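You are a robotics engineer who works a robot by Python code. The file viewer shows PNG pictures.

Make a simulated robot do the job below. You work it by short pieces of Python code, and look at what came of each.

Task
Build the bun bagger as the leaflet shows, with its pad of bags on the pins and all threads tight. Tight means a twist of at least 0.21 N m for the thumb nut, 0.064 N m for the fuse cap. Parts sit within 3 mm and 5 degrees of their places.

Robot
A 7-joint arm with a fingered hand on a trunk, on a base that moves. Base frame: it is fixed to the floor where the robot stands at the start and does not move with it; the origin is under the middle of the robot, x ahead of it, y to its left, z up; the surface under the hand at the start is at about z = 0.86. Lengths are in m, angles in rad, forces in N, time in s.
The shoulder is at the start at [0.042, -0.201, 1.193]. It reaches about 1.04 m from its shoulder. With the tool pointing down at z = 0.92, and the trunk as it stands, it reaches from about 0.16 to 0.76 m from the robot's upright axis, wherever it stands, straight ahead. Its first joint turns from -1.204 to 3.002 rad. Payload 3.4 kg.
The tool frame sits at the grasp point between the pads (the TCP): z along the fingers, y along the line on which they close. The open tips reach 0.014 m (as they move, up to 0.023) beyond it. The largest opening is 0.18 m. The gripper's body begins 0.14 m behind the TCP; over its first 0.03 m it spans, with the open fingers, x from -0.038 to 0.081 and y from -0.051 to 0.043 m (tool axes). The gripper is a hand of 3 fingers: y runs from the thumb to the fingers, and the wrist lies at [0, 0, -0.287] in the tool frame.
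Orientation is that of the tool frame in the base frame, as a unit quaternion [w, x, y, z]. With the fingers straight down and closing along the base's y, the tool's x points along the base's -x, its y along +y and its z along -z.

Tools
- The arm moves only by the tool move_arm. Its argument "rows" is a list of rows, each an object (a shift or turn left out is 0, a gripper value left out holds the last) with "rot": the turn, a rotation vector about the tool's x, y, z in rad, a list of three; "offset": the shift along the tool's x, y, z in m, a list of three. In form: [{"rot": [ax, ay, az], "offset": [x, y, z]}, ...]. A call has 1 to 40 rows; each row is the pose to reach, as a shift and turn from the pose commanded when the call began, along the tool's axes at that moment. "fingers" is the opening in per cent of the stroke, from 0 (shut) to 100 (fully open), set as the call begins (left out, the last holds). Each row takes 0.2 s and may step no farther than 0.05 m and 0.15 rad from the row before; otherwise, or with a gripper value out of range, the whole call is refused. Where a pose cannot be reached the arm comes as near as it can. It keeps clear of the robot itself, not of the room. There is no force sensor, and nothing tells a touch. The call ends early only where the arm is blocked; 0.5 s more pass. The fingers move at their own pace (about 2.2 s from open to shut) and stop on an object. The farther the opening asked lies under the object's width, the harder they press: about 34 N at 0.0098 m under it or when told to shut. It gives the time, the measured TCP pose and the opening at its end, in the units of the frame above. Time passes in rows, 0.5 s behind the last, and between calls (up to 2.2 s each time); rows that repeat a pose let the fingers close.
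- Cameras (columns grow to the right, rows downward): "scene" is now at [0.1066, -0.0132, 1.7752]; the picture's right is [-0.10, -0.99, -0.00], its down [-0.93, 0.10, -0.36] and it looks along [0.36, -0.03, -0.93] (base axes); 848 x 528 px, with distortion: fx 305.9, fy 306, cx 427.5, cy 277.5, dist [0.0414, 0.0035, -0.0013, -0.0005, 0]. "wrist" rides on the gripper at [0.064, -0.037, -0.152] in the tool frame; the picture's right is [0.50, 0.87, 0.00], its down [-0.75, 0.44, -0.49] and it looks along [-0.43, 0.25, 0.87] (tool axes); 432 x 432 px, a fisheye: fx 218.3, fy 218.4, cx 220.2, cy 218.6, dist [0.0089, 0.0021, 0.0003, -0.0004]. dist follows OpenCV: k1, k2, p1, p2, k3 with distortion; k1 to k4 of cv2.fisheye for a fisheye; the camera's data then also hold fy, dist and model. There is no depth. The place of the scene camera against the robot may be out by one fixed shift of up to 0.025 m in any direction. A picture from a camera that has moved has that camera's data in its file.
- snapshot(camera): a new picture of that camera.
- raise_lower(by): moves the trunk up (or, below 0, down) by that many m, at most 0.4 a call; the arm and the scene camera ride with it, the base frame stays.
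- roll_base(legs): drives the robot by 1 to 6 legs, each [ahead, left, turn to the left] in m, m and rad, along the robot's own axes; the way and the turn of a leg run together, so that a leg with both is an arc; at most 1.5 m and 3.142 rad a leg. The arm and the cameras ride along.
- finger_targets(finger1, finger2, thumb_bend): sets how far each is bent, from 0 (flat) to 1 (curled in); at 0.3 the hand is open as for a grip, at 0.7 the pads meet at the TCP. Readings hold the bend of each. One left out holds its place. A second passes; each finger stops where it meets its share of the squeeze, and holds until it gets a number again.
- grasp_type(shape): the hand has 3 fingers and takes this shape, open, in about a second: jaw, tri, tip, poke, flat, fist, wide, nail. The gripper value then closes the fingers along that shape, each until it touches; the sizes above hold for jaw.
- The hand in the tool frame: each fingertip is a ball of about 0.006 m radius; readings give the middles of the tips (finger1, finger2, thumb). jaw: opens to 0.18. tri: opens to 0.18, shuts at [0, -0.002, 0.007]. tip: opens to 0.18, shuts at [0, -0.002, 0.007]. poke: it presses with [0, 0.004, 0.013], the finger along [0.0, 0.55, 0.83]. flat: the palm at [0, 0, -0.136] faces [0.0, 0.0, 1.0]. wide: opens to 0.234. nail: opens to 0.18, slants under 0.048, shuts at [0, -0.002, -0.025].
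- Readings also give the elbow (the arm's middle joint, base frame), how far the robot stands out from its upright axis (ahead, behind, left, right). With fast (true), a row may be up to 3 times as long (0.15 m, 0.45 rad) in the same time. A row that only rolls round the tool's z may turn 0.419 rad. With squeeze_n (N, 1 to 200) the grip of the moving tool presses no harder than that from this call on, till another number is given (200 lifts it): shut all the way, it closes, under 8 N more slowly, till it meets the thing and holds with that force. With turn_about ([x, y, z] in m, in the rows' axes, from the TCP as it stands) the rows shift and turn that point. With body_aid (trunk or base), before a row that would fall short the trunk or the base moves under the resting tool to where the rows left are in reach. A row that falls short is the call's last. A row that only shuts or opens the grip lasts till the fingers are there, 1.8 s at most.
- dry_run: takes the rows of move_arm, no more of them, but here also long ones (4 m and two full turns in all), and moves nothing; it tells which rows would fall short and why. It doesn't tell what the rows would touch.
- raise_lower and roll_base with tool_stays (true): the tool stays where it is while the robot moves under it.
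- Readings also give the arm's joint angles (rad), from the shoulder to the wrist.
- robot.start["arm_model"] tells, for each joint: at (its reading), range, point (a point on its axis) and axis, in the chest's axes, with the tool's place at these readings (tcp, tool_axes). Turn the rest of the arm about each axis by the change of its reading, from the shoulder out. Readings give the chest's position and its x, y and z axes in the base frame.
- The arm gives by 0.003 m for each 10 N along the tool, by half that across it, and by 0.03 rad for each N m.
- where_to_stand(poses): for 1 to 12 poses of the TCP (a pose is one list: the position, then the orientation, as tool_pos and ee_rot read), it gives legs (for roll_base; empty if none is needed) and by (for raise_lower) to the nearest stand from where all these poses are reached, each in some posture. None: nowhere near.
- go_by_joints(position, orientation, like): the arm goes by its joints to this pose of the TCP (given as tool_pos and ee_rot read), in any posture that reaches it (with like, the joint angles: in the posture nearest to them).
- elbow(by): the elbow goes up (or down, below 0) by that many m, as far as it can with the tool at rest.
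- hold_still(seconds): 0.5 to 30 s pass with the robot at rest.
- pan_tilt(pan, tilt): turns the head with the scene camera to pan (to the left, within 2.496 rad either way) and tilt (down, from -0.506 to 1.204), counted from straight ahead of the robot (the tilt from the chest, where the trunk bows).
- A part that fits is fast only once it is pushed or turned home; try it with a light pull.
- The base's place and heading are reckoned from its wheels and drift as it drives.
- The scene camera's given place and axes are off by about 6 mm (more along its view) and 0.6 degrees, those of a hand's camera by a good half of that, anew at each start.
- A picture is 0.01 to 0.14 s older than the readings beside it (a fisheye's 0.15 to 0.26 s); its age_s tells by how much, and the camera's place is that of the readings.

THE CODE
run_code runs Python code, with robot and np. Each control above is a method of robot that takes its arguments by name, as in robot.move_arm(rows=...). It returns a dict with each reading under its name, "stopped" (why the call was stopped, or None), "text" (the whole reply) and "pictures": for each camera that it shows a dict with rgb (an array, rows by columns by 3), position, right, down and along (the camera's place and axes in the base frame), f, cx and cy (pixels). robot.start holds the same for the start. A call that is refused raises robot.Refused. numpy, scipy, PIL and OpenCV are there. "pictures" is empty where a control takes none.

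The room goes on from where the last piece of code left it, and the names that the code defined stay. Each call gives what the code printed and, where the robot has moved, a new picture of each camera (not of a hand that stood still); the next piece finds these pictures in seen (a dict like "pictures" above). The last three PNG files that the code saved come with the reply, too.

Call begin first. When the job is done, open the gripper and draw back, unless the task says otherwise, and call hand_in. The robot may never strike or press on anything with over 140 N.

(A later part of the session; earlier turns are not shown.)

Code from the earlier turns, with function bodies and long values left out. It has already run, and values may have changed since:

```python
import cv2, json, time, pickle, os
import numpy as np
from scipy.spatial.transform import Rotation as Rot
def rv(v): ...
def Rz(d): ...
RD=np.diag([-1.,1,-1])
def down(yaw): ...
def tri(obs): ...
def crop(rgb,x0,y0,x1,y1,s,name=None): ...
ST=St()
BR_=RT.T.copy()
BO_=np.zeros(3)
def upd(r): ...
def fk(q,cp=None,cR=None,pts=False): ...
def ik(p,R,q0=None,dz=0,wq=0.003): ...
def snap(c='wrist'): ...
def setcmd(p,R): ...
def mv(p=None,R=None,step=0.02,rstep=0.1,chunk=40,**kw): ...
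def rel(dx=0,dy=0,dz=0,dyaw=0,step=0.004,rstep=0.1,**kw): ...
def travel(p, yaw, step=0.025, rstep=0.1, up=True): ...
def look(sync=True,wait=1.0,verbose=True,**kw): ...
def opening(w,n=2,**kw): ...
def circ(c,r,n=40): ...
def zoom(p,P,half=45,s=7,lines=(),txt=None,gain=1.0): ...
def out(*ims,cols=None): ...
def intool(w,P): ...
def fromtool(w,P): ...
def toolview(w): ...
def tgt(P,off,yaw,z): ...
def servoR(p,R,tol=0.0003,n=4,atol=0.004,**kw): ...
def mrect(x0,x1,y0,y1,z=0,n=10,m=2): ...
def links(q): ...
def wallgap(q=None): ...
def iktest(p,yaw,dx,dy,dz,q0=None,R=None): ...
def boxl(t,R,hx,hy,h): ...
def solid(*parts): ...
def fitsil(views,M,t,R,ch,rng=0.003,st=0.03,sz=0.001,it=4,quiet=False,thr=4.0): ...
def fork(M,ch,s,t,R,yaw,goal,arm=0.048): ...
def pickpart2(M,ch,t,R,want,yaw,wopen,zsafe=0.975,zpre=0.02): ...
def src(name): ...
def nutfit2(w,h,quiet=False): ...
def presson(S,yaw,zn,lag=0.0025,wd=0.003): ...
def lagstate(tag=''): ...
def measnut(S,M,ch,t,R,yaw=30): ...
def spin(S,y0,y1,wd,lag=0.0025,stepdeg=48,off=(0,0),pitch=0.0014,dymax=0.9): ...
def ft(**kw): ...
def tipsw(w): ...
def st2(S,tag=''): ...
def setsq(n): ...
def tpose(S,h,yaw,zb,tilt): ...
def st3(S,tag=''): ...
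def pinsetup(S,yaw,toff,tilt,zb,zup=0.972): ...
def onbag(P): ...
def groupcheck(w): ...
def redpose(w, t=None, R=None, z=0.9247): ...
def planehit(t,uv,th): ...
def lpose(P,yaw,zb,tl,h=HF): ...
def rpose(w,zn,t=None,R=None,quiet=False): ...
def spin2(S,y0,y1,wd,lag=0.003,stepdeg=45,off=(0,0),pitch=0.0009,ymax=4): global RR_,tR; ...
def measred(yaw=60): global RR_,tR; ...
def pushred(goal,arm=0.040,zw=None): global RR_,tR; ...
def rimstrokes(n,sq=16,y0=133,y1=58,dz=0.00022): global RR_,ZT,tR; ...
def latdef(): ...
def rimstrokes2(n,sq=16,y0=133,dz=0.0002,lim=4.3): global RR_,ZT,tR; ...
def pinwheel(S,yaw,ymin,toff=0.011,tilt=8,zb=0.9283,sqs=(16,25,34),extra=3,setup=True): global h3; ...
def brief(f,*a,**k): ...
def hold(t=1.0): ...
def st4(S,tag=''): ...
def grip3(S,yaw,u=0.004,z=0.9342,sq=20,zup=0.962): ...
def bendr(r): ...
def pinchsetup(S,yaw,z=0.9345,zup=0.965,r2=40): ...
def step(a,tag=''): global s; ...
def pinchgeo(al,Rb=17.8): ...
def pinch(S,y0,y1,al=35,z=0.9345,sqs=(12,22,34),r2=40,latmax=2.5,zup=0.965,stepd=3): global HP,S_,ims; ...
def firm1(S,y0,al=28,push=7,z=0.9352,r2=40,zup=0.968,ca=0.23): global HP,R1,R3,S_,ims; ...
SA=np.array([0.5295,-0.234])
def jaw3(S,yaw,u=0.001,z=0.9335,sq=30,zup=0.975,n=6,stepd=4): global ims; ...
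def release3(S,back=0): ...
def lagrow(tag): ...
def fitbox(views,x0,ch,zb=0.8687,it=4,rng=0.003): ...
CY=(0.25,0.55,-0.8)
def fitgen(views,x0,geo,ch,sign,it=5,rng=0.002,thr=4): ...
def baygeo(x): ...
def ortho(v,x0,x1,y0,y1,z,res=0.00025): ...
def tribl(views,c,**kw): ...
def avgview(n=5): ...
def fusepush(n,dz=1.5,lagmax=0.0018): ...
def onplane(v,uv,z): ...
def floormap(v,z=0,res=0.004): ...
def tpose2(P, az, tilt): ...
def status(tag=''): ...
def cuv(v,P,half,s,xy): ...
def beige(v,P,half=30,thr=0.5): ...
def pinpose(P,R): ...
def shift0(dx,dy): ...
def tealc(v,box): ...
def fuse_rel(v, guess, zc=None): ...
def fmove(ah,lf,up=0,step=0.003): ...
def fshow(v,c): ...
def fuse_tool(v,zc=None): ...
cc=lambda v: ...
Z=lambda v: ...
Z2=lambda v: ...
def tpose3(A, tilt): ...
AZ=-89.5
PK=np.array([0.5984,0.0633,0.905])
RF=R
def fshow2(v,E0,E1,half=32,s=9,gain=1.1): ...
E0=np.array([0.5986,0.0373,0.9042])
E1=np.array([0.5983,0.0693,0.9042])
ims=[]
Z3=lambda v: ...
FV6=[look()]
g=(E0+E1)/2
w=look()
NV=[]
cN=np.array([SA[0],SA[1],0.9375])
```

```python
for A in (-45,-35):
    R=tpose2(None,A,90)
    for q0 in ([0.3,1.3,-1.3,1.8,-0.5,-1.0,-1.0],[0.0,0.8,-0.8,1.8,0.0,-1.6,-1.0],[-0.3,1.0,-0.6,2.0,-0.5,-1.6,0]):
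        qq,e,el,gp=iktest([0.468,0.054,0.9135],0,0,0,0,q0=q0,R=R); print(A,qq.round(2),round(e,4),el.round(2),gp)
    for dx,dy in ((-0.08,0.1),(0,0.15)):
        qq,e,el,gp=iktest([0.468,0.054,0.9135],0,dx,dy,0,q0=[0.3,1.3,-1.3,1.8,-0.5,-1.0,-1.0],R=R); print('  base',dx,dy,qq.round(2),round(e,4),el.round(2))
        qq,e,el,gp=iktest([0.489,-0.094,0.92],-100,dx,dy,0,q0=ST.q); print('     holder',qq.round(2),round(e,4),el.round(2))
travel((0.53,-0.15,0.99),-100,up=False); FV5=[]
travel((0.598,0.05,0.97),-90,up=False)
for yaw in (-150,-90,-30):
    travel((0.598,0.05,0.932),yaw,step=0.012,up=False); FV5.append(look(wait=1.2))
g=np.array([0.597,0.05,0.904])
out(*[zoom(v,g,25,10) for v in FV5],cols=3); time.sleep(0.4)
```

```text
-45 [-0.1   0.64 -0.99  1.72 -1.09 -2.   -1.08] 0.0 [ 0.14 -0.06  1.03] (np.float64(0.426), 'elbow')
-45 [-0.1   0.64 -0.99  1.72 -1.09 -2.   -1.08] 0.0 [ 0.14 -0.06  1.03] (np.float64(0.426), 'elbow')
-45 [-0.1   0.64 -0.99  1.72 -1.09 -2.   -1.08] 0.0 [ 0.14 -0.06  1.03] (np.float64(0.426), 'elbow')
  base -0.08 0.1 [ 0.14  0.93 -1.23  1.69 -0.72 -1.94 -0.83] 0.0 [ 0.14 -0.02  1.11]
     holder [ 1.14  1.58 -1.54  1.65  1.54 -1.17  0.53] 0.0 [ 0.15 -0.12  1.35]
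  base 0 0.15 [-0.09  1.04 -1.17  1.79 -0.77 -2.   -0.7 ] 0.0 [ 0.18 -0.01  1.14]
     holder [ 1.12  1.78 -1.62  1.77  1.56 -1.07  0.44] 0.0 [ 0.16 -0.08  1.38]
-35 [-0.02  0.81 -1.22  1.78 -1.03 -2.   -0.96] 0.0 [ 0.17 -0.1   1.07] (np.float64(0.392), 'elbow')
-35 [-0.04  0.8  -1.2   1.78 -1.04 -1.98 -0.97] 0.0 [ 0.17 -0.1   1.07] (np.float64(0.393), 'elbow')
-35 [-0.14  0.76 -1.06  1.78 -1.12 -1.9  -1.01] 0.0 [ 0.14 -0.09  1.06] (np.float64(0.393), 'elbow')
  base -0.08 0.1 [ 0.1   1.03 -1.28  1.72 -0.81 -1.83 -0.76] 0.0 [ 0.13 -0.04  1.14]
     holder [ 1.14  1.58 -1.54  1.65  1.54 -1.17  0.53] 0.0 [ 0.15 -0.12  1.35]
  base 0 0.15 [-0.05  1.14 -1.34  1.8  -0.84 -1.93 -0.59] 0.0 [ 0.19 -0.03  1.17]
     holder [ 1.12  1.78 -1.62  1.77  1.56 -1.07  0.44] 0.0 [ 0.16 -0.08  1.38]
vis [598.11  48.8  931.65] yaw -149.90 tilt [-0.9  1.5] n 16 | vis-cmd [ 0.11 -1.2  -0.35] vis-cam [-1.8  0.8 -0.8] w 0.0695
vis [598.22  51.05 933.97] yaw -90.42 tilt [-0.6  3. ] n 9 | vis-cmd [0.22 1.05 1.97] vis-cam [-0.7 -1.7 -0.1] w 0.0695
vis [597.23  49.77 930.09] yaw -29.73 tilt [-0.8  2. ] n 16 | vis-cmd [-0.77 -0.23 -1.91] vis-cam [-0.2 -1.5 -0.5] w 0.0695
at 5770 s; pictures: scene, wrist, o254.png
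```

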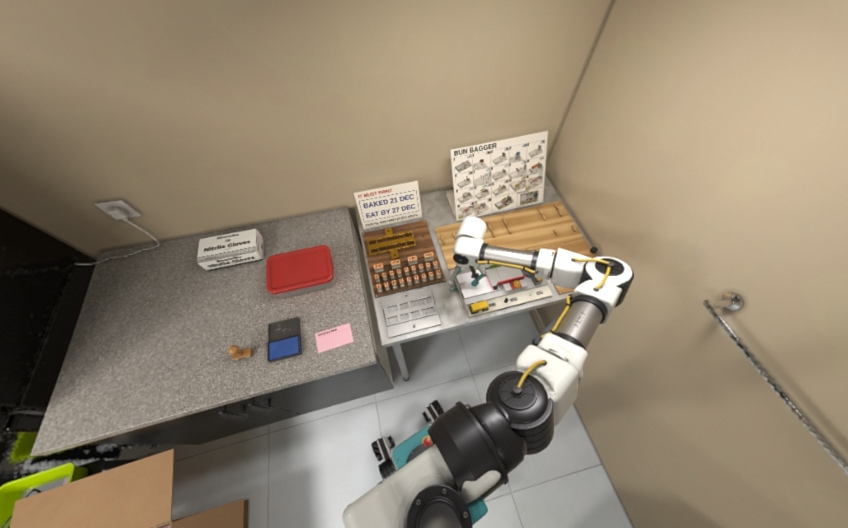

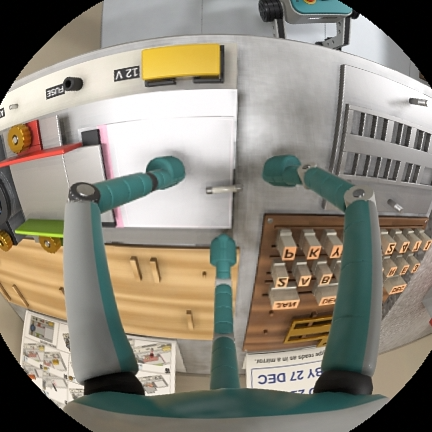

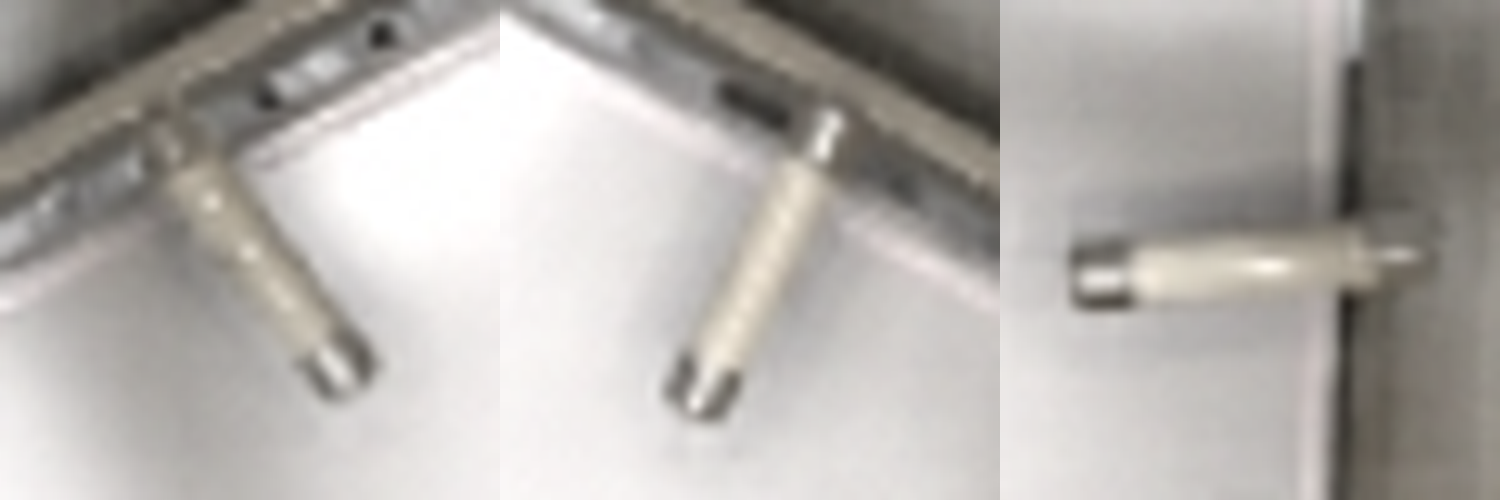

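```python
Ea,e=tri([(v,cuv(v,g,25,10,xy)) for v,xy in zip(FV5,((338,365),(203,387),(103,272)))]); print(Ea,e)
Eb,e=tri([(v,cuv(v,g,25,10,xy)) for v,xy in zip(FV5,((168,140),(326,133),(402,250)))]); print(Eb,e,np.linalg.norm(Eb-Ea))
cF3=(Ea+Eb)/2; aF=np.degrees(np.arctan2(*(Eb-Ea)[1::-1])); print(cF3,aF)
qq,e,el,gp=iktest([0.468,-0.021,0.9135],0,0,0,0,q0=[0.3,1.3,-1.3,1.8,-0.5,-1.0,-1.0],R=tpose2(None,38,90)); print(qq.round(2),e,el,gp)
YF=aF-180; travel((0.598,0.05,0.935),YF,up=False); upd(robot.grasp_type(shape='nail')); opening(0.022,n=2,squeeze_n=5)
want=np.array([0.0012,-0.0038])
mv(tgt(cF3,want,YF,0.90),step=0.008); w=servoR(tgt(cF3,want,YF,0.892),down(YF),tol=0.0005,n=3,atol=0.015)
NB=[(160,175,212,222),(236,172,285,222),(203,224,245,268)]; c0=cc(w)
for k in range(10):
    rel(dz=-1.3,step=0.002); w=look(sync=False,verbose=False,wait=0.6); L=w['tp'][2]-ST.cp_[2]; d=cc(w)-c0; print('z %.1f lag %.1f'%(w['tp'][2]*1000,L*1000),d.round(2),w['nl'],(RD@intool(w,cF3)*1000).round(1))
    if (L>0.0013 and w['tp'][2]<0.886) or np.abs(d).max()>0.6 or ST.cp_[2]<0.8815: break
out(zoom(w,cF3,45,8,lines=[np.array([Ea,Eb])])); time.sleep(0.4)
```

```text
[0.5987 0.0369 0.9046] [0.26, 0.5, 0.34]
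[0.5962 0.0631 0.9046] [0.13, 0.09, 0.19] 0.026345986618401058
[0.5974 0.05   0.9046] 95.3932028336966
[ 0.2   1.41 -1.63  1.33 -1.96 -1.47  0.13] 5.5333165423252166e-08 [ 0.218  -0.2044  1.2698] (np.float64(0.247), 'bracket')
servo 2 err [-0.17 -0.45  0.71] ang [ 2.2 -0.1  3.7] n 5
z 889.7 lag -0.3 [ 0.01  0.   -0.05  0.02 -0.01 -0.  ] 6 [ 1.6 -3.6 14.9]
z 889.3 lag 0.6 [ 0.02 -0.01 -0.05  0.03 -0.02 -0.03] 6 [ 1.1 -3.8 15.3]
z 887.9 lag 0.5 [ 0.   -0.01 -0.08  0.01 -0.03 -0.04] 6 [ 1.8 -3.4 16.7]
z 886.3 lag 0.2 [ 0.01 -0.04 -0.07  0.05 -0.05 -0.05] 6 [ 1.2 -3.6 18.3]
z 886.0 lag 1.2 [ 0.05 -0.04 -0.08  0.04 -0.06 -0.03] 6 [ 0.7 -3.8 18.6]
z 885.3 lag 1.8 [ 0.   -0.02 -0.11  0.06 -0.07 -0.  ] 7 [ 0.8 -1.5 19.3]
at 5790 s; pictures: scene, wrist, o255.png
```

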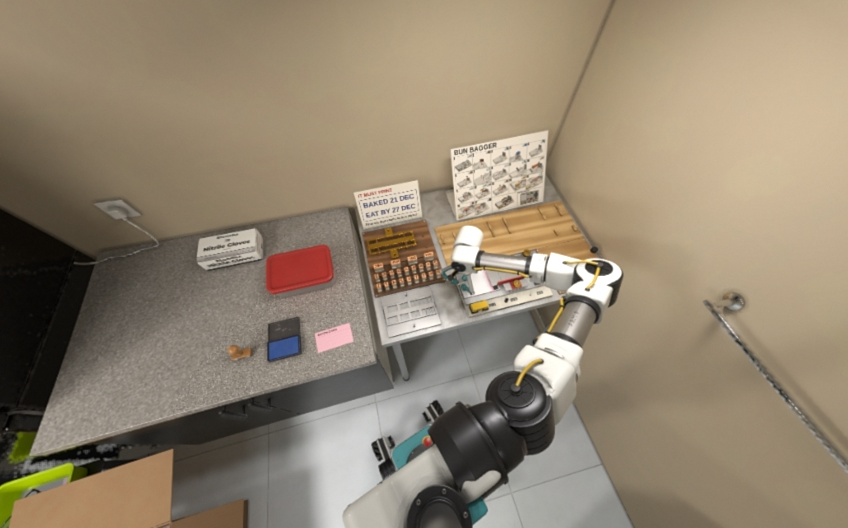

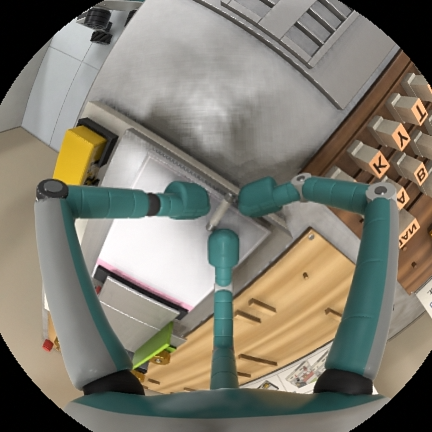

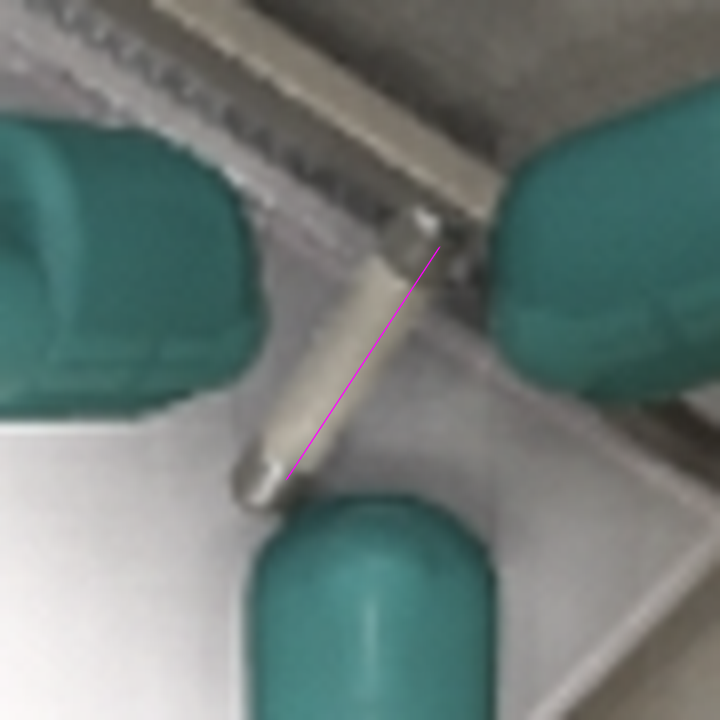

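```python
for k in range(3):
    rel(dz=-1.0,step=0.002); w=look(sync=False,verbose=False,wait=0.6); L=w['tp'][2]-ST.cp_[2]; d=cc(w)-c0; print('cmd %.1f z %.1f lag %.1f'%(ST.cp_[2]*1000,w['tp'][2]*1000,L*1000),d.round(2),w['nl'],((ST.p-ST.cp_)*1000).round(1))
    if np.abs(d).max()>0.3: break
ims=[]
opening(0,n=1,squeeze_n=5); hold(1.0); v=snap(); ims.append(Z2(v)); print(ST.w,(ST.tips*1000).round(1).tolist())
rel(dz=8,step=0.008); hold(0.5); v=snap(); ims.append(Z2(v)); print(ST.w,(ST.tips*1000).round(1).tolist())
out(*ims,cols=3); time.sleep(0.4)
```

```text
cmd 882.5 z 883.6 lag 1.1 [-0.02 -0.02 -0.11  0.09 -0.07  0.06] 7 [-0.7 -1.3  1.9]
cmd 881.5 z 881.6 lag 0.1 [-0.   -0.01 -0.14  0.12 -0.04  0.26] 7 [-1.1 -1.   2.4]
cmd 880.5 z 881.9 lag 1.4 [ 0.3  -0.09 -0.15  0.14 -0.05  0.21] 7 [-1.1 -1.1  3.7]
0.0037 [[5.2, 3.9, -24.6], [-4.8, 3.7, -24.5], [0.4, -9.2, -26.3]]
0.0037 [[5.2, 3.9, -24.6], [-4.8, 3.7, -24.5], [0.4, -9.2, -26.3]]
at 5796 s; pictures: scene, wrist
```

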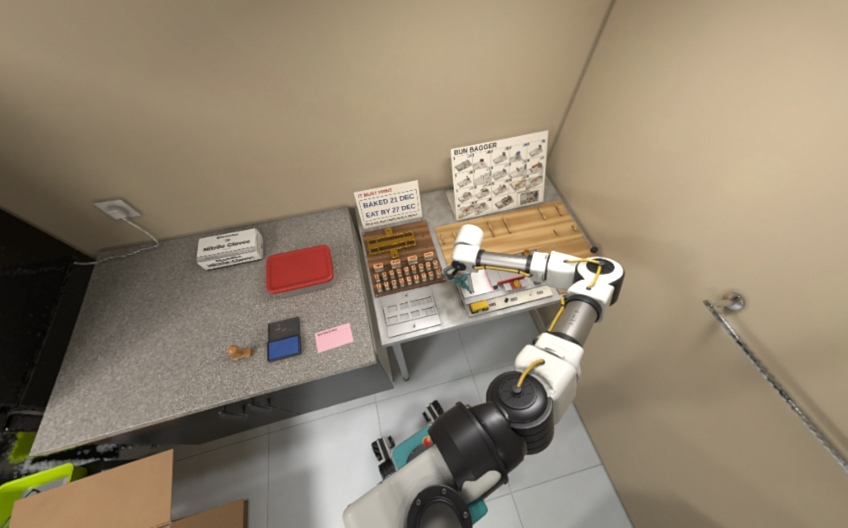

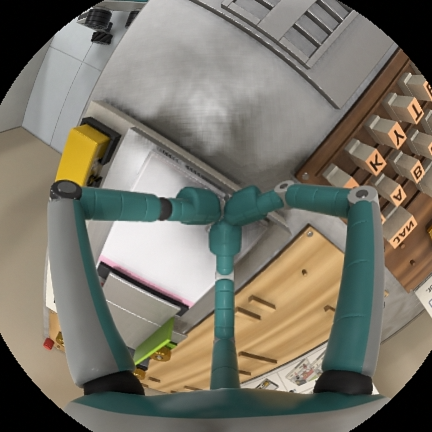

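```python
mv([ST.cp_[0],ST.cp_[1],0.93],step=0.01); w=look(); t=toolview(w); out(Z2(w)); time.sleep(0.3)
YB=-142; PBc=np.array([0.4810,-0.0099]); hN=np.array([0.0011,-0.0035])
travel(tgt(PBc,hN,YB,0.93),YB,step=0.012,up=False); w=look(); mv(tgt(PBc,hN,YB,0.905),step=0.006); w=servoR(tgt(PBc,hN,YB,0.900),down(YB),tol=0.0004,n=3,atol=0.015)
tb,Rb=fitsil(w,solid((mrect(-13,13,-30,30,0,14,2),17)),np.array([0.48933,0.01548,0.9098]),Rz(0.26),CY,rng=0.002,st=0.001,sz=0.0002)
out(zoom(w,[0.481,-0.005,0.912],55,8,lines=boxl(np.array([0.48933,0.01548,0.9098]),Rz(0.26),0.013,0.03,0.017)[:1])); time.sleep(0.4)
```

```text
vis [601.2   51.42 929.02] yaw -84.85 tilt [ 0.4 -3.2] n 5 | vis-cmd [-0.07 -0.62 -0.98] vis-cam [ 1.3 -0.  -1. ] w 0.0037
vis [483.96 -12.57 932.07] yaw -141.61 tilt [-3.1  1. ] n 7 | vis-cmd [-0.06 -0.59  2.07] vis-cam [-0.1  0.9 -0.3] w 0.0034
servo 3 err [0.23 0.59 0.47] ang [-1.3  3.3 -7.2] n 7
sil [489.27  14.81 909.69] yaw -0.53 lean [0.01 0.  ] n 35 med 0.40 sd [0.06 0.06 0.33] [0.1  0.09 0.2 ]
at 5810 s; pictures: scene, wrist, o257.png, o258.png
```

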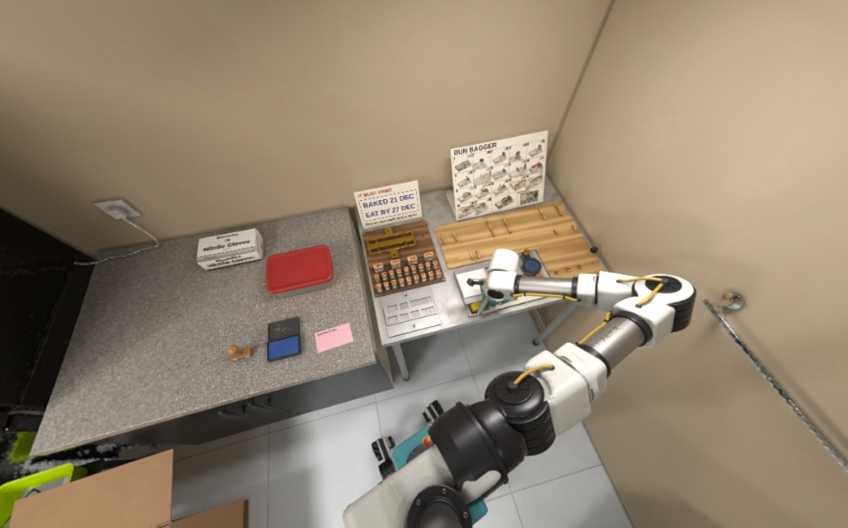

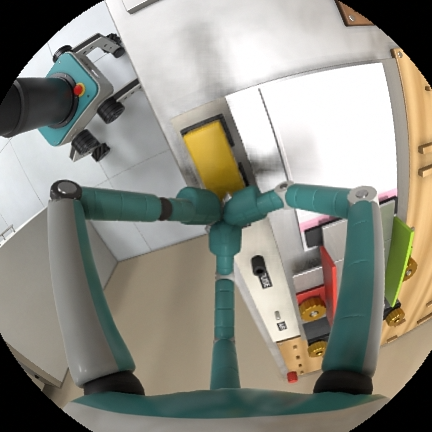

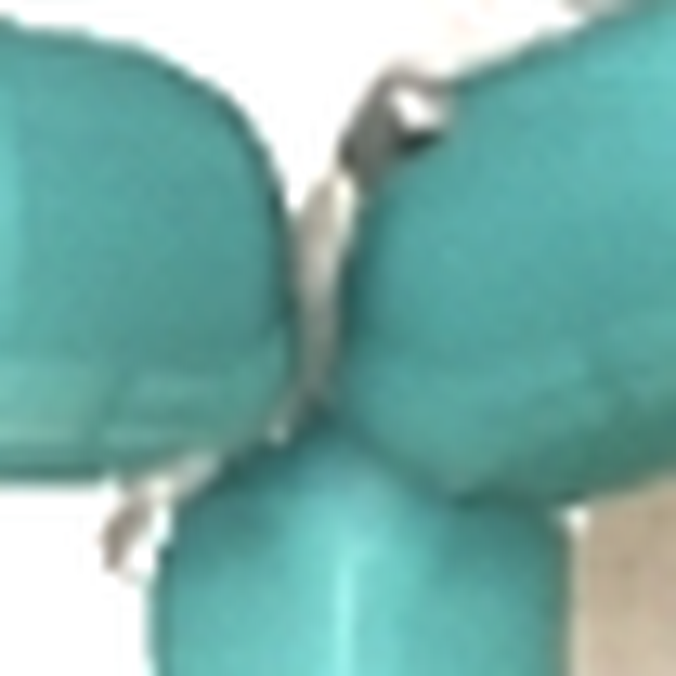

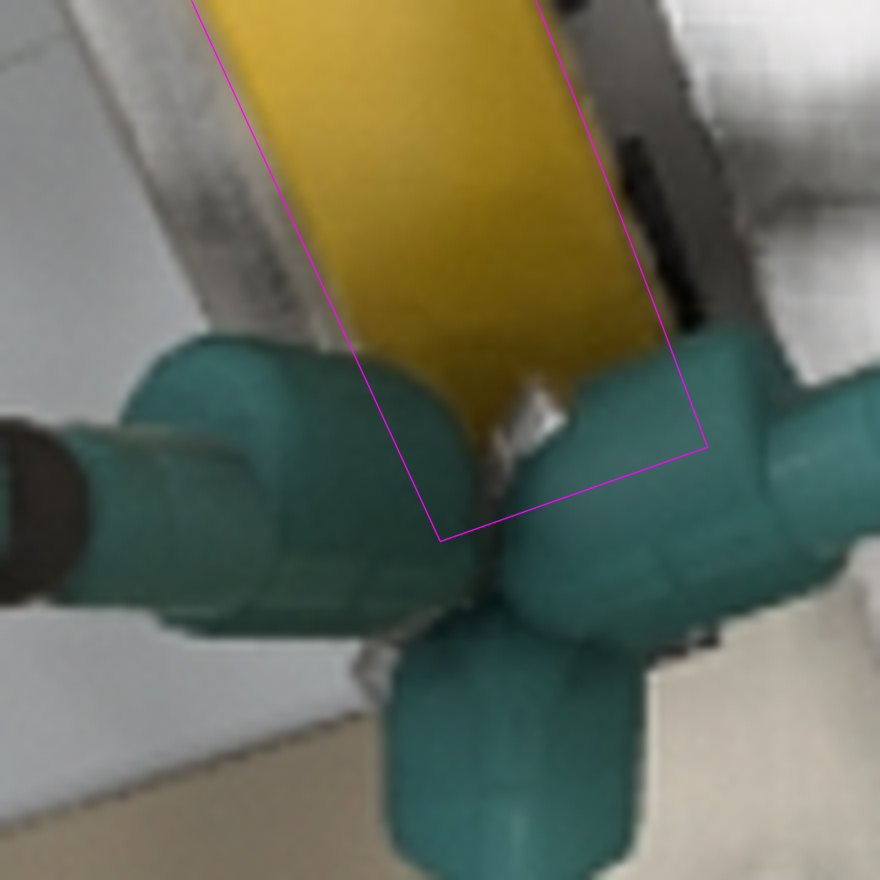

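```python
hN=np.array([0.0008,-0.0023]); PBc=np.array([0.4813,-0.0098])
w=servoR(tgt(PBc,hN,YB,0.8975),down(YB),tol=0.0004,n=3,atol=0.015)
NB=[(170,180,218,224),(226,176,275,224),(203,224,245,262)]; c0=cc(w); l0=(ST.p-ST.cp_)[2]
for k in range(8):
    rel(dz=-1.0,step=0.002); w=look(sync=False,verbose=False,wait=0.6); L=w['tp'][2]-ST.cp_[2]; d=cc(w)-c0
    print('cmd %.1f z %.1f lag %.1f / %.1f'%(ST.cp_[2]*1000,w['tp'][2]*1000,L*1000,((ST.p-ST.cp_)[2]-l0)*1000),d.round(2),w['nl'],(fromtool(w,RD@np.r_[hN,0.0215])*1000).round(1))
    if L>0.0012 or np.abs(d).max()>0.4 or ST.cp_[2]<0.8918: break
out(zoom(w,[0.481,-0.01,0.912],40,8,lines=boxl(np.array([0.48933,0.01548,0.9098]),Rz(0.26),0.013,0.03,0.017)[:1])); time.sleep(0.4)
```

```text
servo 3 err [-0.95  0.41  0.28] ang [-0.8  3.4 -6.8] n 7
cmd 896.2 z 896.7 lag 0.5 / 0.6 [-0.01  0.01  0.01  0.02  0.01  0.  ] 7 [481.6 -10.4 918.2]
cmd 895.2 z 895.3 lag 0.1 / 0.5 [-0.01  0.01  0.01 -0.04  0.   -0.02] 7 [482.  -10.3 916.8]
cmd 894.2 z 895.2 lag 1.0 / 1.1 [-0.02  0.02  0.03 -0.02  0.01  0.01] 6 [481.6 -10.2 916.7]
cmd 893.2 z 893.5 lag 0.3 / 0.2 [-0.    0.02  0.04 -0.03  0.01 -0.  ] 6 [482.5 -11.  915. ]
cmd 892.2 z 893.4 lag 1.2 / 2.0 [-0.05  0.01  0.05  0.    0.   -0.02] 5 [482.2  -9.2 914.9]
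cmd 891.2 z 893.0 lag 1.8 / 1.6 [ 0.01  0.08  0.17  0.12 -0.02 -0.02] 3 [482.1  -9.6 914.5]
at 5821 s; pictures: scene, wrist, o259.png
```

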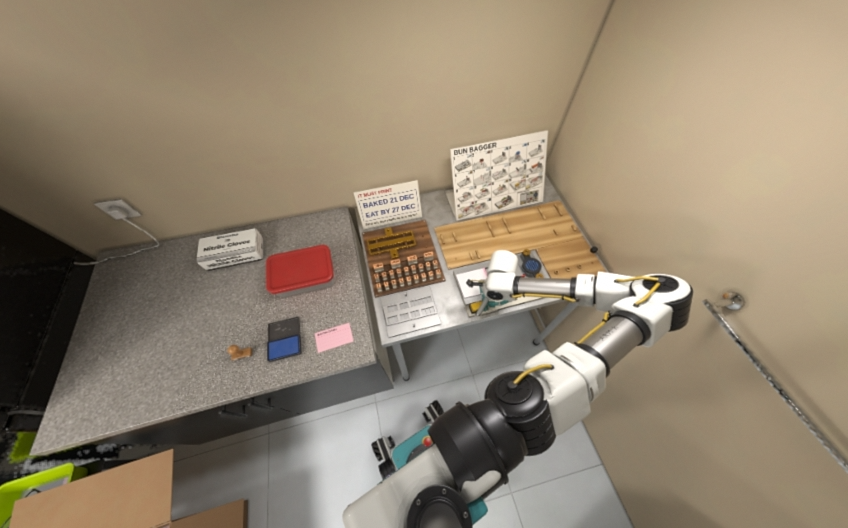

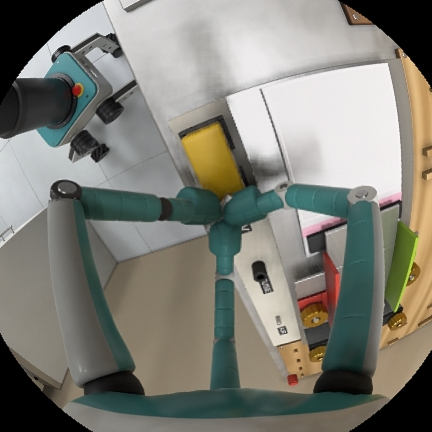

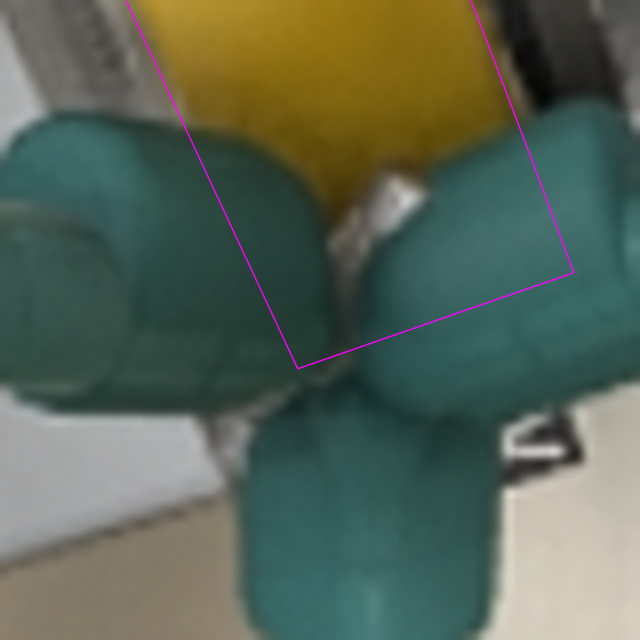

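```python
rel(dz=1.2,step=0.002); ims=[]; BL=boxl(np.array([0.48933,0.01548,0.9103]),Rz(0.26),0.013,0.03,0.017)[:1]
for wd in (0.009,0.014):
    opening(wd,n=1); w=look(sync=False,wait=0.8); ims.append(zoom(w,[0.481,-0.01,0.912],40,8,lines=BL))
out(*ims); time.sleep(0.4)
```

```text
vis [483.59 -11.24 892.85] yaw -141.57 tilt [4.  1.1] n 5 | vis-cmd [-0.71  0.29  0.42] vis-cam [ 0.8 -0.  -1.2] w 0.0089
vis [483.6  -11.28 892.76] yaw -141.57 tilt [3.7 1.2] n 5 | vis-cmd [-0.7   0.25  0.33] vis-cam [ 0.9  0.  -1. ] w 0.0151
at 5825 s; pictures: scene, wrist, o260.png
```

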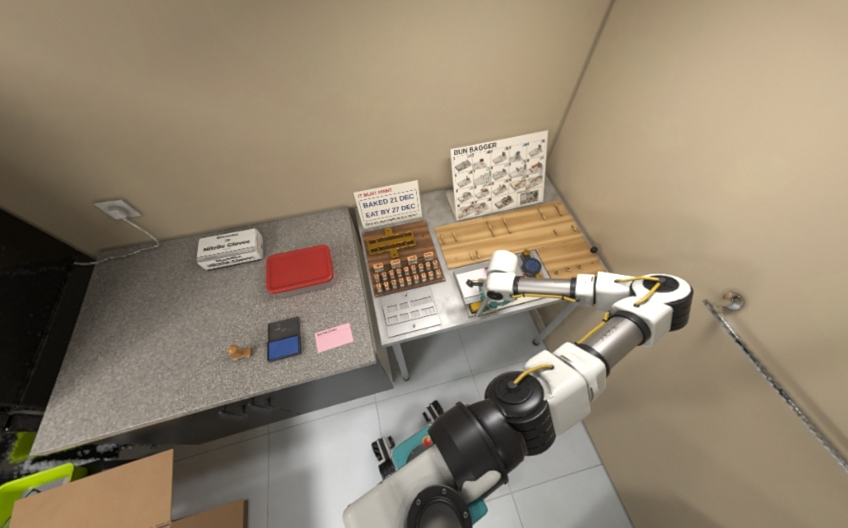

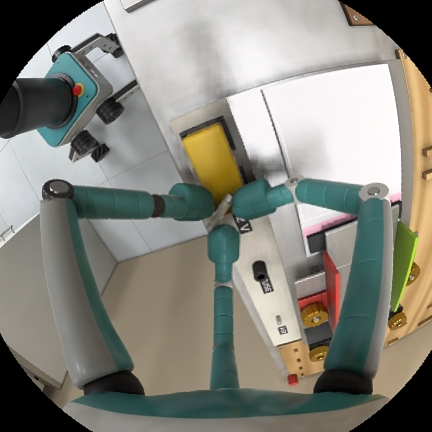

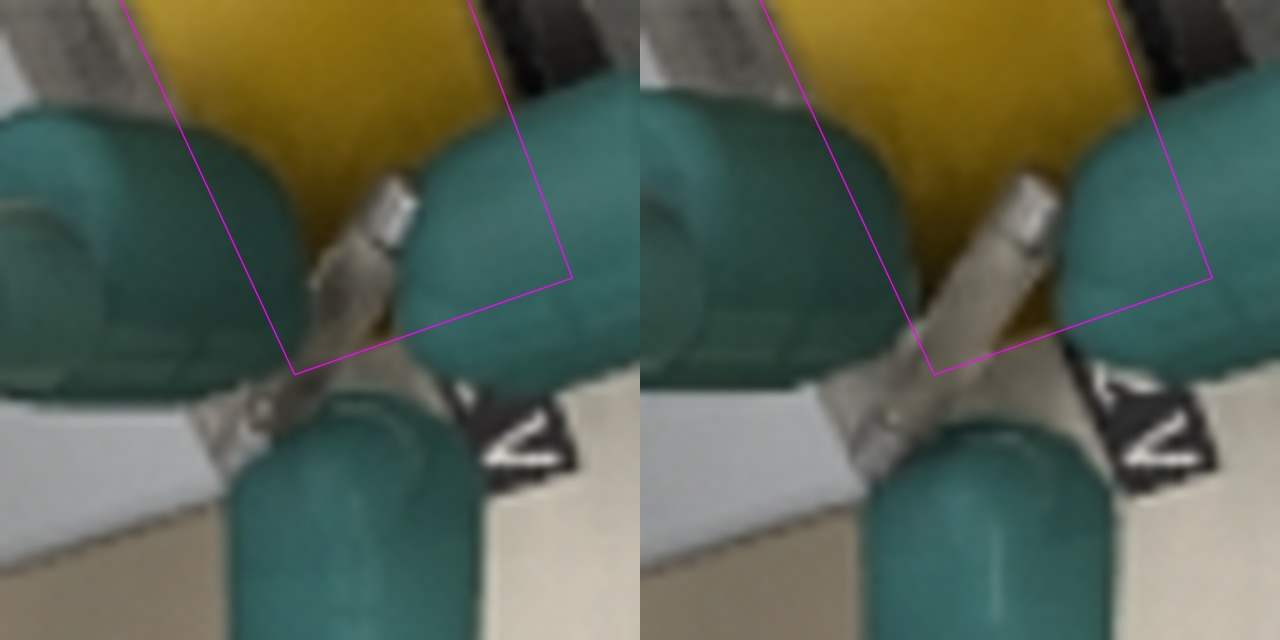

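```python
opening(0.026,n=1); hold(0.6); mv([ST.cp_[0],ST.cp_[1],0.95],step=0.005); upd(robot.grasp_type(shape='jaw')); opening(0.07,n=2,squeeze_n=5); FV7=[]
for yaw in (-150,-80,-10,60):
    travel((0.481,-0.01,0.945),yaw,step=0.012,up=False); FV7.append(look(wait=1.2))
g=np.array([0.4815,-0.01,0.9135])
out(*[zoom(v,g,24,10,lines=BL) for v in FV7],cols=4); time.sleep(0.4)
```

```text
vis [480.8   -9.43 944.98] yaw -150.17 tilt [-3.8 -4.3] n 11 | vis-cmd [-0.2   0.57 -0.02] vis-cam [-0.4 -1.6 -0.5] w 0.07
vis [481.08  -9.93 945.  ] yaw -79.97 tilt [-2.9  1.4] n 15 | vis-cmd [ 0.08  0.07 -0.  ] vis-cam [-0.4 -1.4 -1.4] w 0.07
vis [478.97 -10.7  945.72] yaw -9.93 tilt [-0.1  2.7] n 14 | vis-cmd [-2.03 -0.7   0.72] vis-cam [-0.3 -0.9 -1.1] w 0.07
vis [481.6   -9.84 944.74] yaw 59.96 tilt [ 2.  -1.6] n 15 | vis-cmd [ 0.6   0.16 -0.26] vis-cam [ 0.1 -1.9 -0.4] w 0.07
at 5852 s; pictures: scene, wrist, o261.png
```

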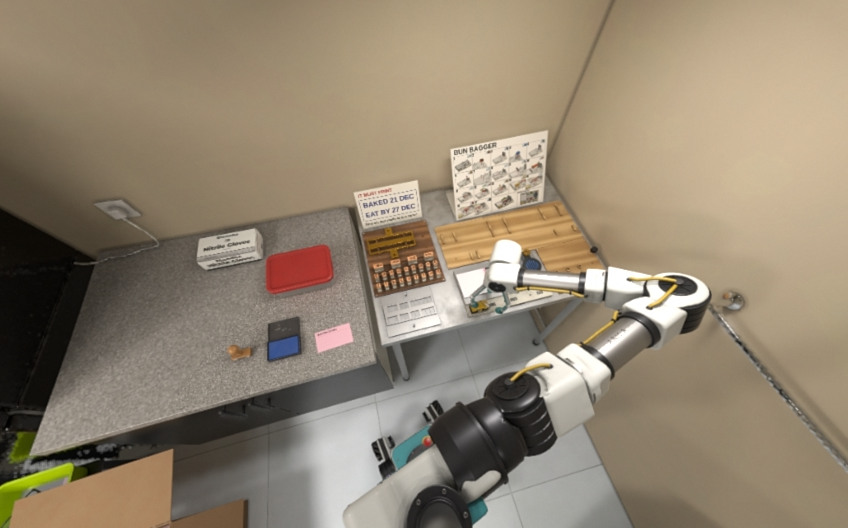

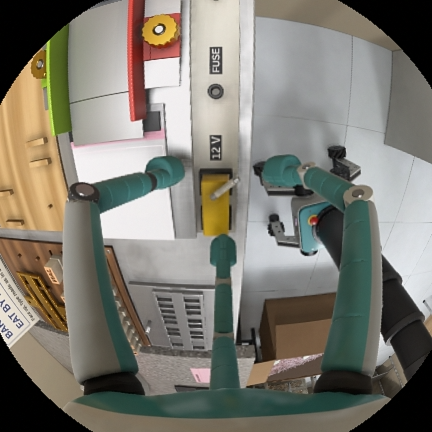

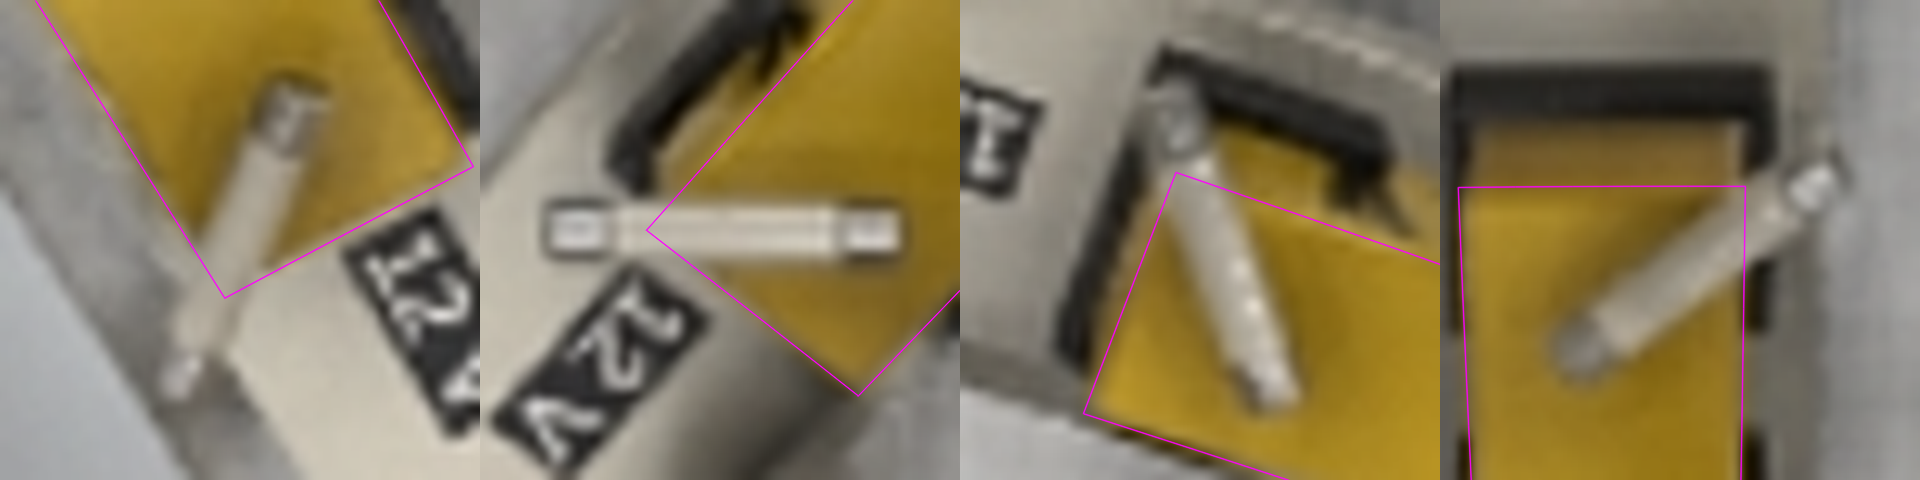

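```python
Ea,e=tri([(v,cuv(v,g,24,10,xy)) for v,xy in zip(FV7,((288,115),(388,230),(305,380),(145,348)))]); print(Ea,e)
Eb,e=tri([(v,cuv(v,g,24,10,xy)) for v,xy in zip(FV7,((185,370),(98,229),(215,118),(372,186)))]); print(Eb,e,np.linalg.norm(Eb-Ea))
cF4=(Ea+Eb)/2; AZ=np.degrees(np.arctan2(*(Ea-Eb)[1::-1])); print(cF4,AZ); dF=np.array([np.cos(np.radians(AZ)),np.sin(np.radians(AZ)),0])
opening(0.02,n=2)
travel((0.46,-0.03,0.99),90,up=False); travel((0.42,-0.06,0.99),AZ+90,up=False); status()
for tl in (20,40,60,75,90):
    R=tpose2(None,AZ,tl); mv([0.42,-0.06,0.99],R,step=0.015,rstep=0.09); status(tl)
RF=R; w=look()
```

```text
[ 0.4909 -0.0005  0.915 ] [0.15, 0.42, 0.32, 0.11]
[ 0.4706 -0.0169  0.9154] [0.42, 0.05, 0.61, 0.49] 0.02608090230782714
[ 0.4807 -0.0087  0.9152] 38.96115955443771
 tcp [ 0.419 -0.06   0.99 ] el [ 0.13 -0.22  1.44] wr [ 0.41 -0.06  1.28] q [ 0.86  1.93 -1.3   2.42  1.41 -1.13 -2.98] wall 0.254 xmax 0.51 chest 1.361
20 tcp [ 0.42  -0.06   0.989] el [ 0.13 -0.18  1.55] wr [ 0.34 -0.12  1.26] q [ 0.36  2.22 -1.29  2.45  1.23 -0.25 -2.97] wall 0.293 xmax 0.46 chest 1.361
40 tcp [ 0.421 -0.059  0.988] el [ 0.06 -0.2   1.51] wr [ 0.27 -0.17  1.21] q [ 0.68  2.2  -1.78  2.35  0.9   0.16 -2.95] wall 0.280 xmax 0.42 chest 1.361
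60 tcp [ 0.419 -0.06   0.99 ] el [ 0.02 -0.22  1.44] wr [ 0.22 -0.21  1.13] q [ 1.05  2.17 -2.22  2.18  0.71  0.53 -2.95] wall 0.262 xmax 0.38 chest 1.357
75 tcp [ 0.42 -0.06  0.99] el [ 0.02 -0.22  1.39] wr [ 0.2  -0.23  1.07] q [ 1.32  2.11 -2.53  2.    0.69  0.84 -3.03] wall 0.254 xmax 0.36 chest 1.362
90 tcp [ 0.42 -0.06  0.99] el [ 0.02 -0.22  1.38] wr [ 0.2  -0.23  1.06] q [ 1.33  2.12 -2.54  1.99  0.68  0.87 -3.02] wall 0.253 xmax 0.36 chest 1.358
vis [421.86 -59.26 990.44] yaw 129.16 tilt [757.  610.3] n 4 | vis-cmd [1.86 0.74 0.44] vis-cam [2.6 0.6 0.9] w 0.0201
at 5867 s; pictures: scene, wrist
```

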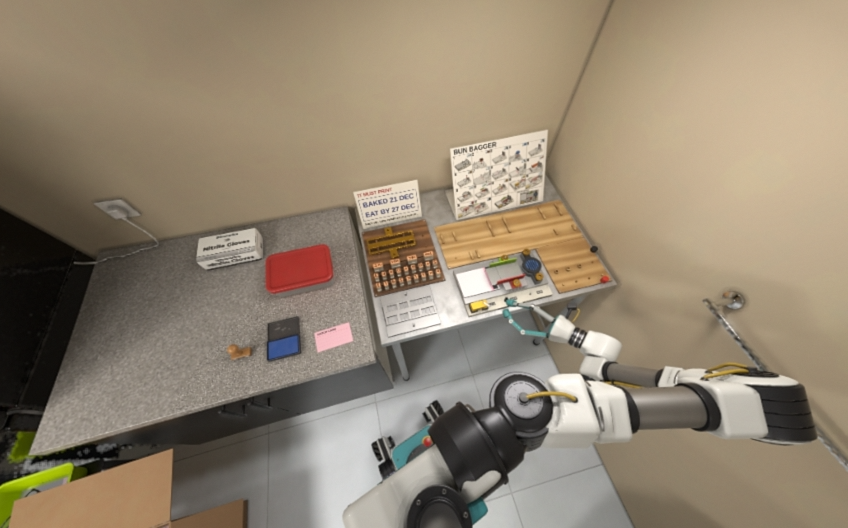

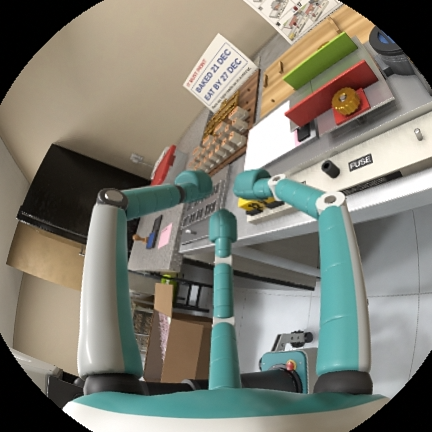

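```python
setcmd(ST.p,ST.R)
for tl in (60,40,20,0):
    R=tpose2(None,AZ,tl); mv([0.42,-0.06,1.0],R,step=0.015,rstep=0.09)
status(); ST.yaw=AZ+90; travel((0.44,-0.08,1.0),-60,up=False); status()
RF=tpose2(None,AZ,90); P1=np.array([0.42,-0.06,0.99])
qH,e=ik(P1,RF,np.array([0.2,1.41,-1.63,1.33,-1.96,-1.47,0.13])); qH,e=ik(P1,RF,qH); print(qH.round(2),e)
def jpath(q0,q1,P0,P1,R0,R1,n=36):
    Rs=[fk(q0+(q1-q0)*k/n)[1] for k in range(n+1)]; c0=Rot.from_matrix(Rs[0].T@R0).as_rotvec(); c1=Rot.from_matrix(Rs[-1].T@R1).as_rotvec()
    return [(P0+(P1-P0)*k/n,Rs[k]@rv(c0*(1-k/n)+c1*k/n)) for k in range(1,n+1)]
JP=jpath(ST.q.copy(),qH,ST.cp_.copy(),P1,ST.cR_.copy(),RF)
qq=ST.q.copy()
for k,(p,R) in enumerate(JP):
    qq,e=ik(p,R,qq)
    if k%4==3: print(k,R[:,2].round(2),qq.round(2),round(e,4),'step %.2f'%np.linalg.norm(Rot.from_matrix(JP[k-1][1].T@R).as_rotvec()),'wr',links(qq)[0][5].round(2),'wall %.2f'%wallgap(qq)[0])
```

```text
tcp [ 0.422 -0.061  1.001] el [ 0.3  -0.02  1.64] wr [ 0.42 -0.06  1.29] q [-0.42  2.57 -0.91  2.26  0.07  0.19 -1.5 ] wall 0.390 xmax 0.51 chest 1.361
 tcp [ 0.441 -0.081  1.   ] el [ 0.31 -0.03  1.63] wr [ 0.44 -0.08  1.29] q [-0.46  2.57 -0.91  2.19  0.21  0.24  1.66] wall 0.374 xmax 0.50 chest 1.360
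[ 0.15  1.62 -1.68  1.49 -1.98 -1.58  0.14] 4.757655683481512e-09
3 [ 0.14 -0.17 -0.97] [-0.45  2.56 -0.76  2.15 -1.12  0.12  2.77] 0.0006 step 0.09 wr [ 0.4  -0.03  1.28] wall 0.41
7 [ 0.31 -0.3  -0.91] [ 0.66  1.91 -1.09  2.32 -2.13  1.13  2.99] 0.0005 step 0.09 wr [0.35 0.01 1.26] wall 0.26
11 [ 0.48 -0.36 -0.8 ] [ 0.61  1.9  -1.14  2.49 -2.51  1.2   2.97] 0.0 step 0.09 wr [0.3  0.03 1.23] wall 0.26
15 [ 0.65 -0.35 -0.68] [ 2.16  2.56 -2.27  2.5  -2.71  1.21  1.7 ] 0.0202 step 0.09 wr [0.26 0.01 1.19] wall 0.33
19 [ 0.79 -0.25 -0.55] [ 1.89  2.56 -2.25  2.5  -2.85  0.78  1.59] 0.0173 step 0.09 wr [ 0.21 -0.01  1.16] wall 0.32
23 [ 0.9  -0.09 -0.42] [ 1.74  2.56 -2.23  2.39 -2.85  0.35  1.34] 0.0292 step 0.09 wr [ 0.19 -0.06  1.14] wall 0.32
27 [ 0.95  0.14 -0.29] [ 1.65  2.48 -2.45  2.08 -2.23 -0.36  0.38] 0.0 step 0.09 wr [ 0.15 -0.1   1.08] wall 0.30
31 [ 0.91  0.39 -0.15] [ 1.59  2.27 -2.48  1.86 -2.49 -0.75  0.51] 0.0 step 0.09 wr [ 0.16 -0.17  1.03] wall 0.26
35 [ 0.78  0.63 -0.  ] [ 1.79  2.2  -2.56  1.6  -2.79 -1.08  0.63] 0.0 step 0.09 wr [ 0.2  -0.24  0.99] wall 0.21
at 5884 s; pictures: scene, wrist
```

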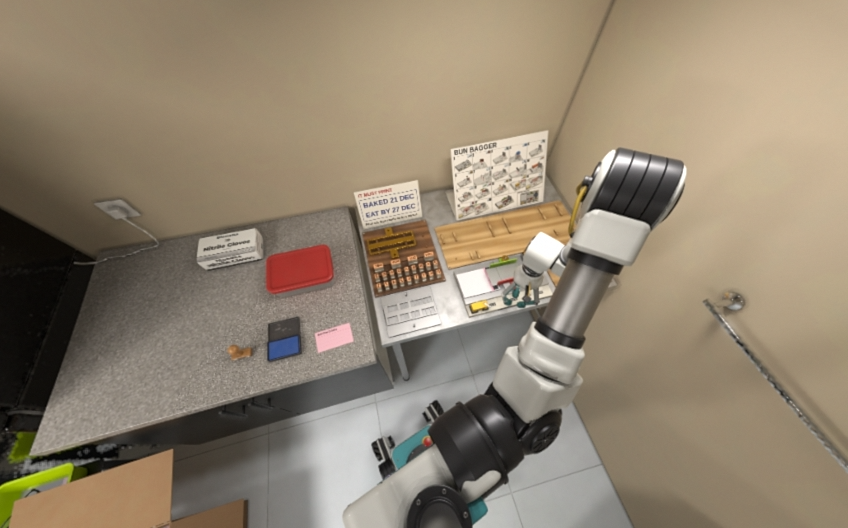

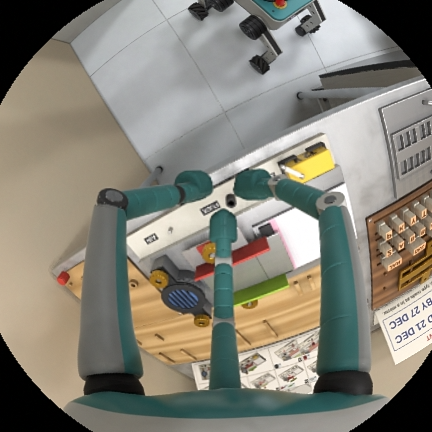

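```python
mv([0.42,-0.12,1.06],step=0.015); status()
def tobase(p,R):
    Rb=BR_.T@R; qx=Rot.from_matrix(Rb).as_quat(); return [float(x) for x in BR_.T@(np.array(p)-BO_)],[float(qx[3]),float(qx[0]),float(qx[1]),float(qx[2])]
pN=np.array([0.42,-0.12,1.06]); qN,e=ik(pN,down(-60),np.array([0.8,1.7,-1.1,2.2,1.4,-1.3,0.2])); qN,e=ik(pN,down(-60),qN); print(qN.round(2),e,links(qN)[0][3],wallgap(qN))
P_,O_=tobase(pN,down(-60)); upd(robot.go_by_joints(position=P_,orientation=O_,like=[float(x) for x in qN])); setcmd(ST.p,ST.R); ST.yaw=-60; status()
mv([0.44,-0.10,1.0],down(-60),step=0.015); status()
JP=jpath(ST.q.copy(),qH,ST.cp_.copy(),P1,ST.cR_.copy(),RF)
qq=ST.q.copy()
for k,(p,R) in enumerate(JP):
    qq,e=ik(p,R,qq)
    if k%4==3: print(k,R[:,2].round(2),qq.round(2),round(e,4),'step %.2f'%np.linalg.norm(Rot.from_matrix(JP[k-1][1].T@R).as_rotvec()),'wr',links(qq)[0][5].round(2),'wall %.2f'%wallgap(qq)[0])
```

```text
tcp [ 0.42  -0.121  1.059] el [ 0.24 -0.04  1.66] wr [ 0.42 -0.12  1.35] q [-0.22  2.57 -1.06  2.11 -0.15  0.44  1.9 ] wall 0.319 xmax 0.48 chest 1.360
[ 0.92  2.06 -1.18  2.32  1.65 -1.23  0.06] 1.2526322716053653e-08 [ 0.0855 -0.2217  1.4634] (np.float64(0.25779969384251555), 'elbow')
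 tcp [ 0.421 -0.12   1.06 ] el [ 0.09 -0.21  1.48] wr [ 0.41 -0.12  1.35] q [ 0.87  2.08 -1.13  2.33  1.67 -1.21  0.06] wall 0.258 xmax 0.48 chest 1.359
 tcp [ 0.44  -0.1    0.999] el [ 0.13 -0.22  1.45] wr [ 0.44 -0.1   1.29] q [ 0.79  1.95 -1.2   2.3   1.52 -1.12  0.18] wall 0.253 xmax 0.50 chest 1.359
3 [ 0.09 -0.32 -0.94] [ 0.69  1.84 -1.21  2.48  1.04 -1.35  0.47] 0.0 step 0.09 wr [ 0.41 -0.    1.27] wall 0.25
7 [ 0.2  -0.6  -0.78] [ 1.9   1.6  -2.56  2.5   0.66 -1.8   0.53] 0.015 step 0.09 wr [0.4  0.08 1.21] wall 0.27
11 [ 0.35 -0.77 -0.53] [ 1.55  1.37 -2.56  2.5   0.37 -2.    0.68] 0.0137 step 0.10 wr [0.34 0.13 1.15] wall 0.29
15 [ 0.52 -0.81 -0.26] [-0.47  0.85 -0.49  2.24 -0.79 -2.   -0.38] 0.0002 step 0.10 wr [0.28 0.15 1.07] wall 0.33
19 [ 0.72 -0.7  -0.01] [-0.54  0.97 -0.65  2.08 -1.05 -1.92 -0.34] 0.0 step 0.10 wr [0.22 0.12 1.  ] wall 0.31
23 [ 0.88 -0.45  0.14] [-0.62  1.12 -0.75  1.93 -1.26 -1.85 -0.29] 0.0 step 0.10 wr [0.17 0.05 0.95] wall 0.29
27 [ 0.98 -0.1   0.19] [-0.68  1.3  -0.82  1.79 -1.45 -1.78 -0.21] 0.0 step 0.10 wr [ 0.14 -0.04  0.94] wall 0.27
31 [0.95 0.28 0.13] [-0.72  1.49 -0.87  1.65 -1.66 -1.71 -0.08] 0.0 step 0.10 wr [ 0.15 -0.15  0.95] wall 0.25
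35 [0.78 0.63 0.  ] [-0.72  1.64 -0.87  1.5  -1.92 -1.63  0.11] 0.0 step 0.10 wr [ 0.2  -0.24  0.99] wall 0.20
at 5891 s; pictures: scene, wrist
```

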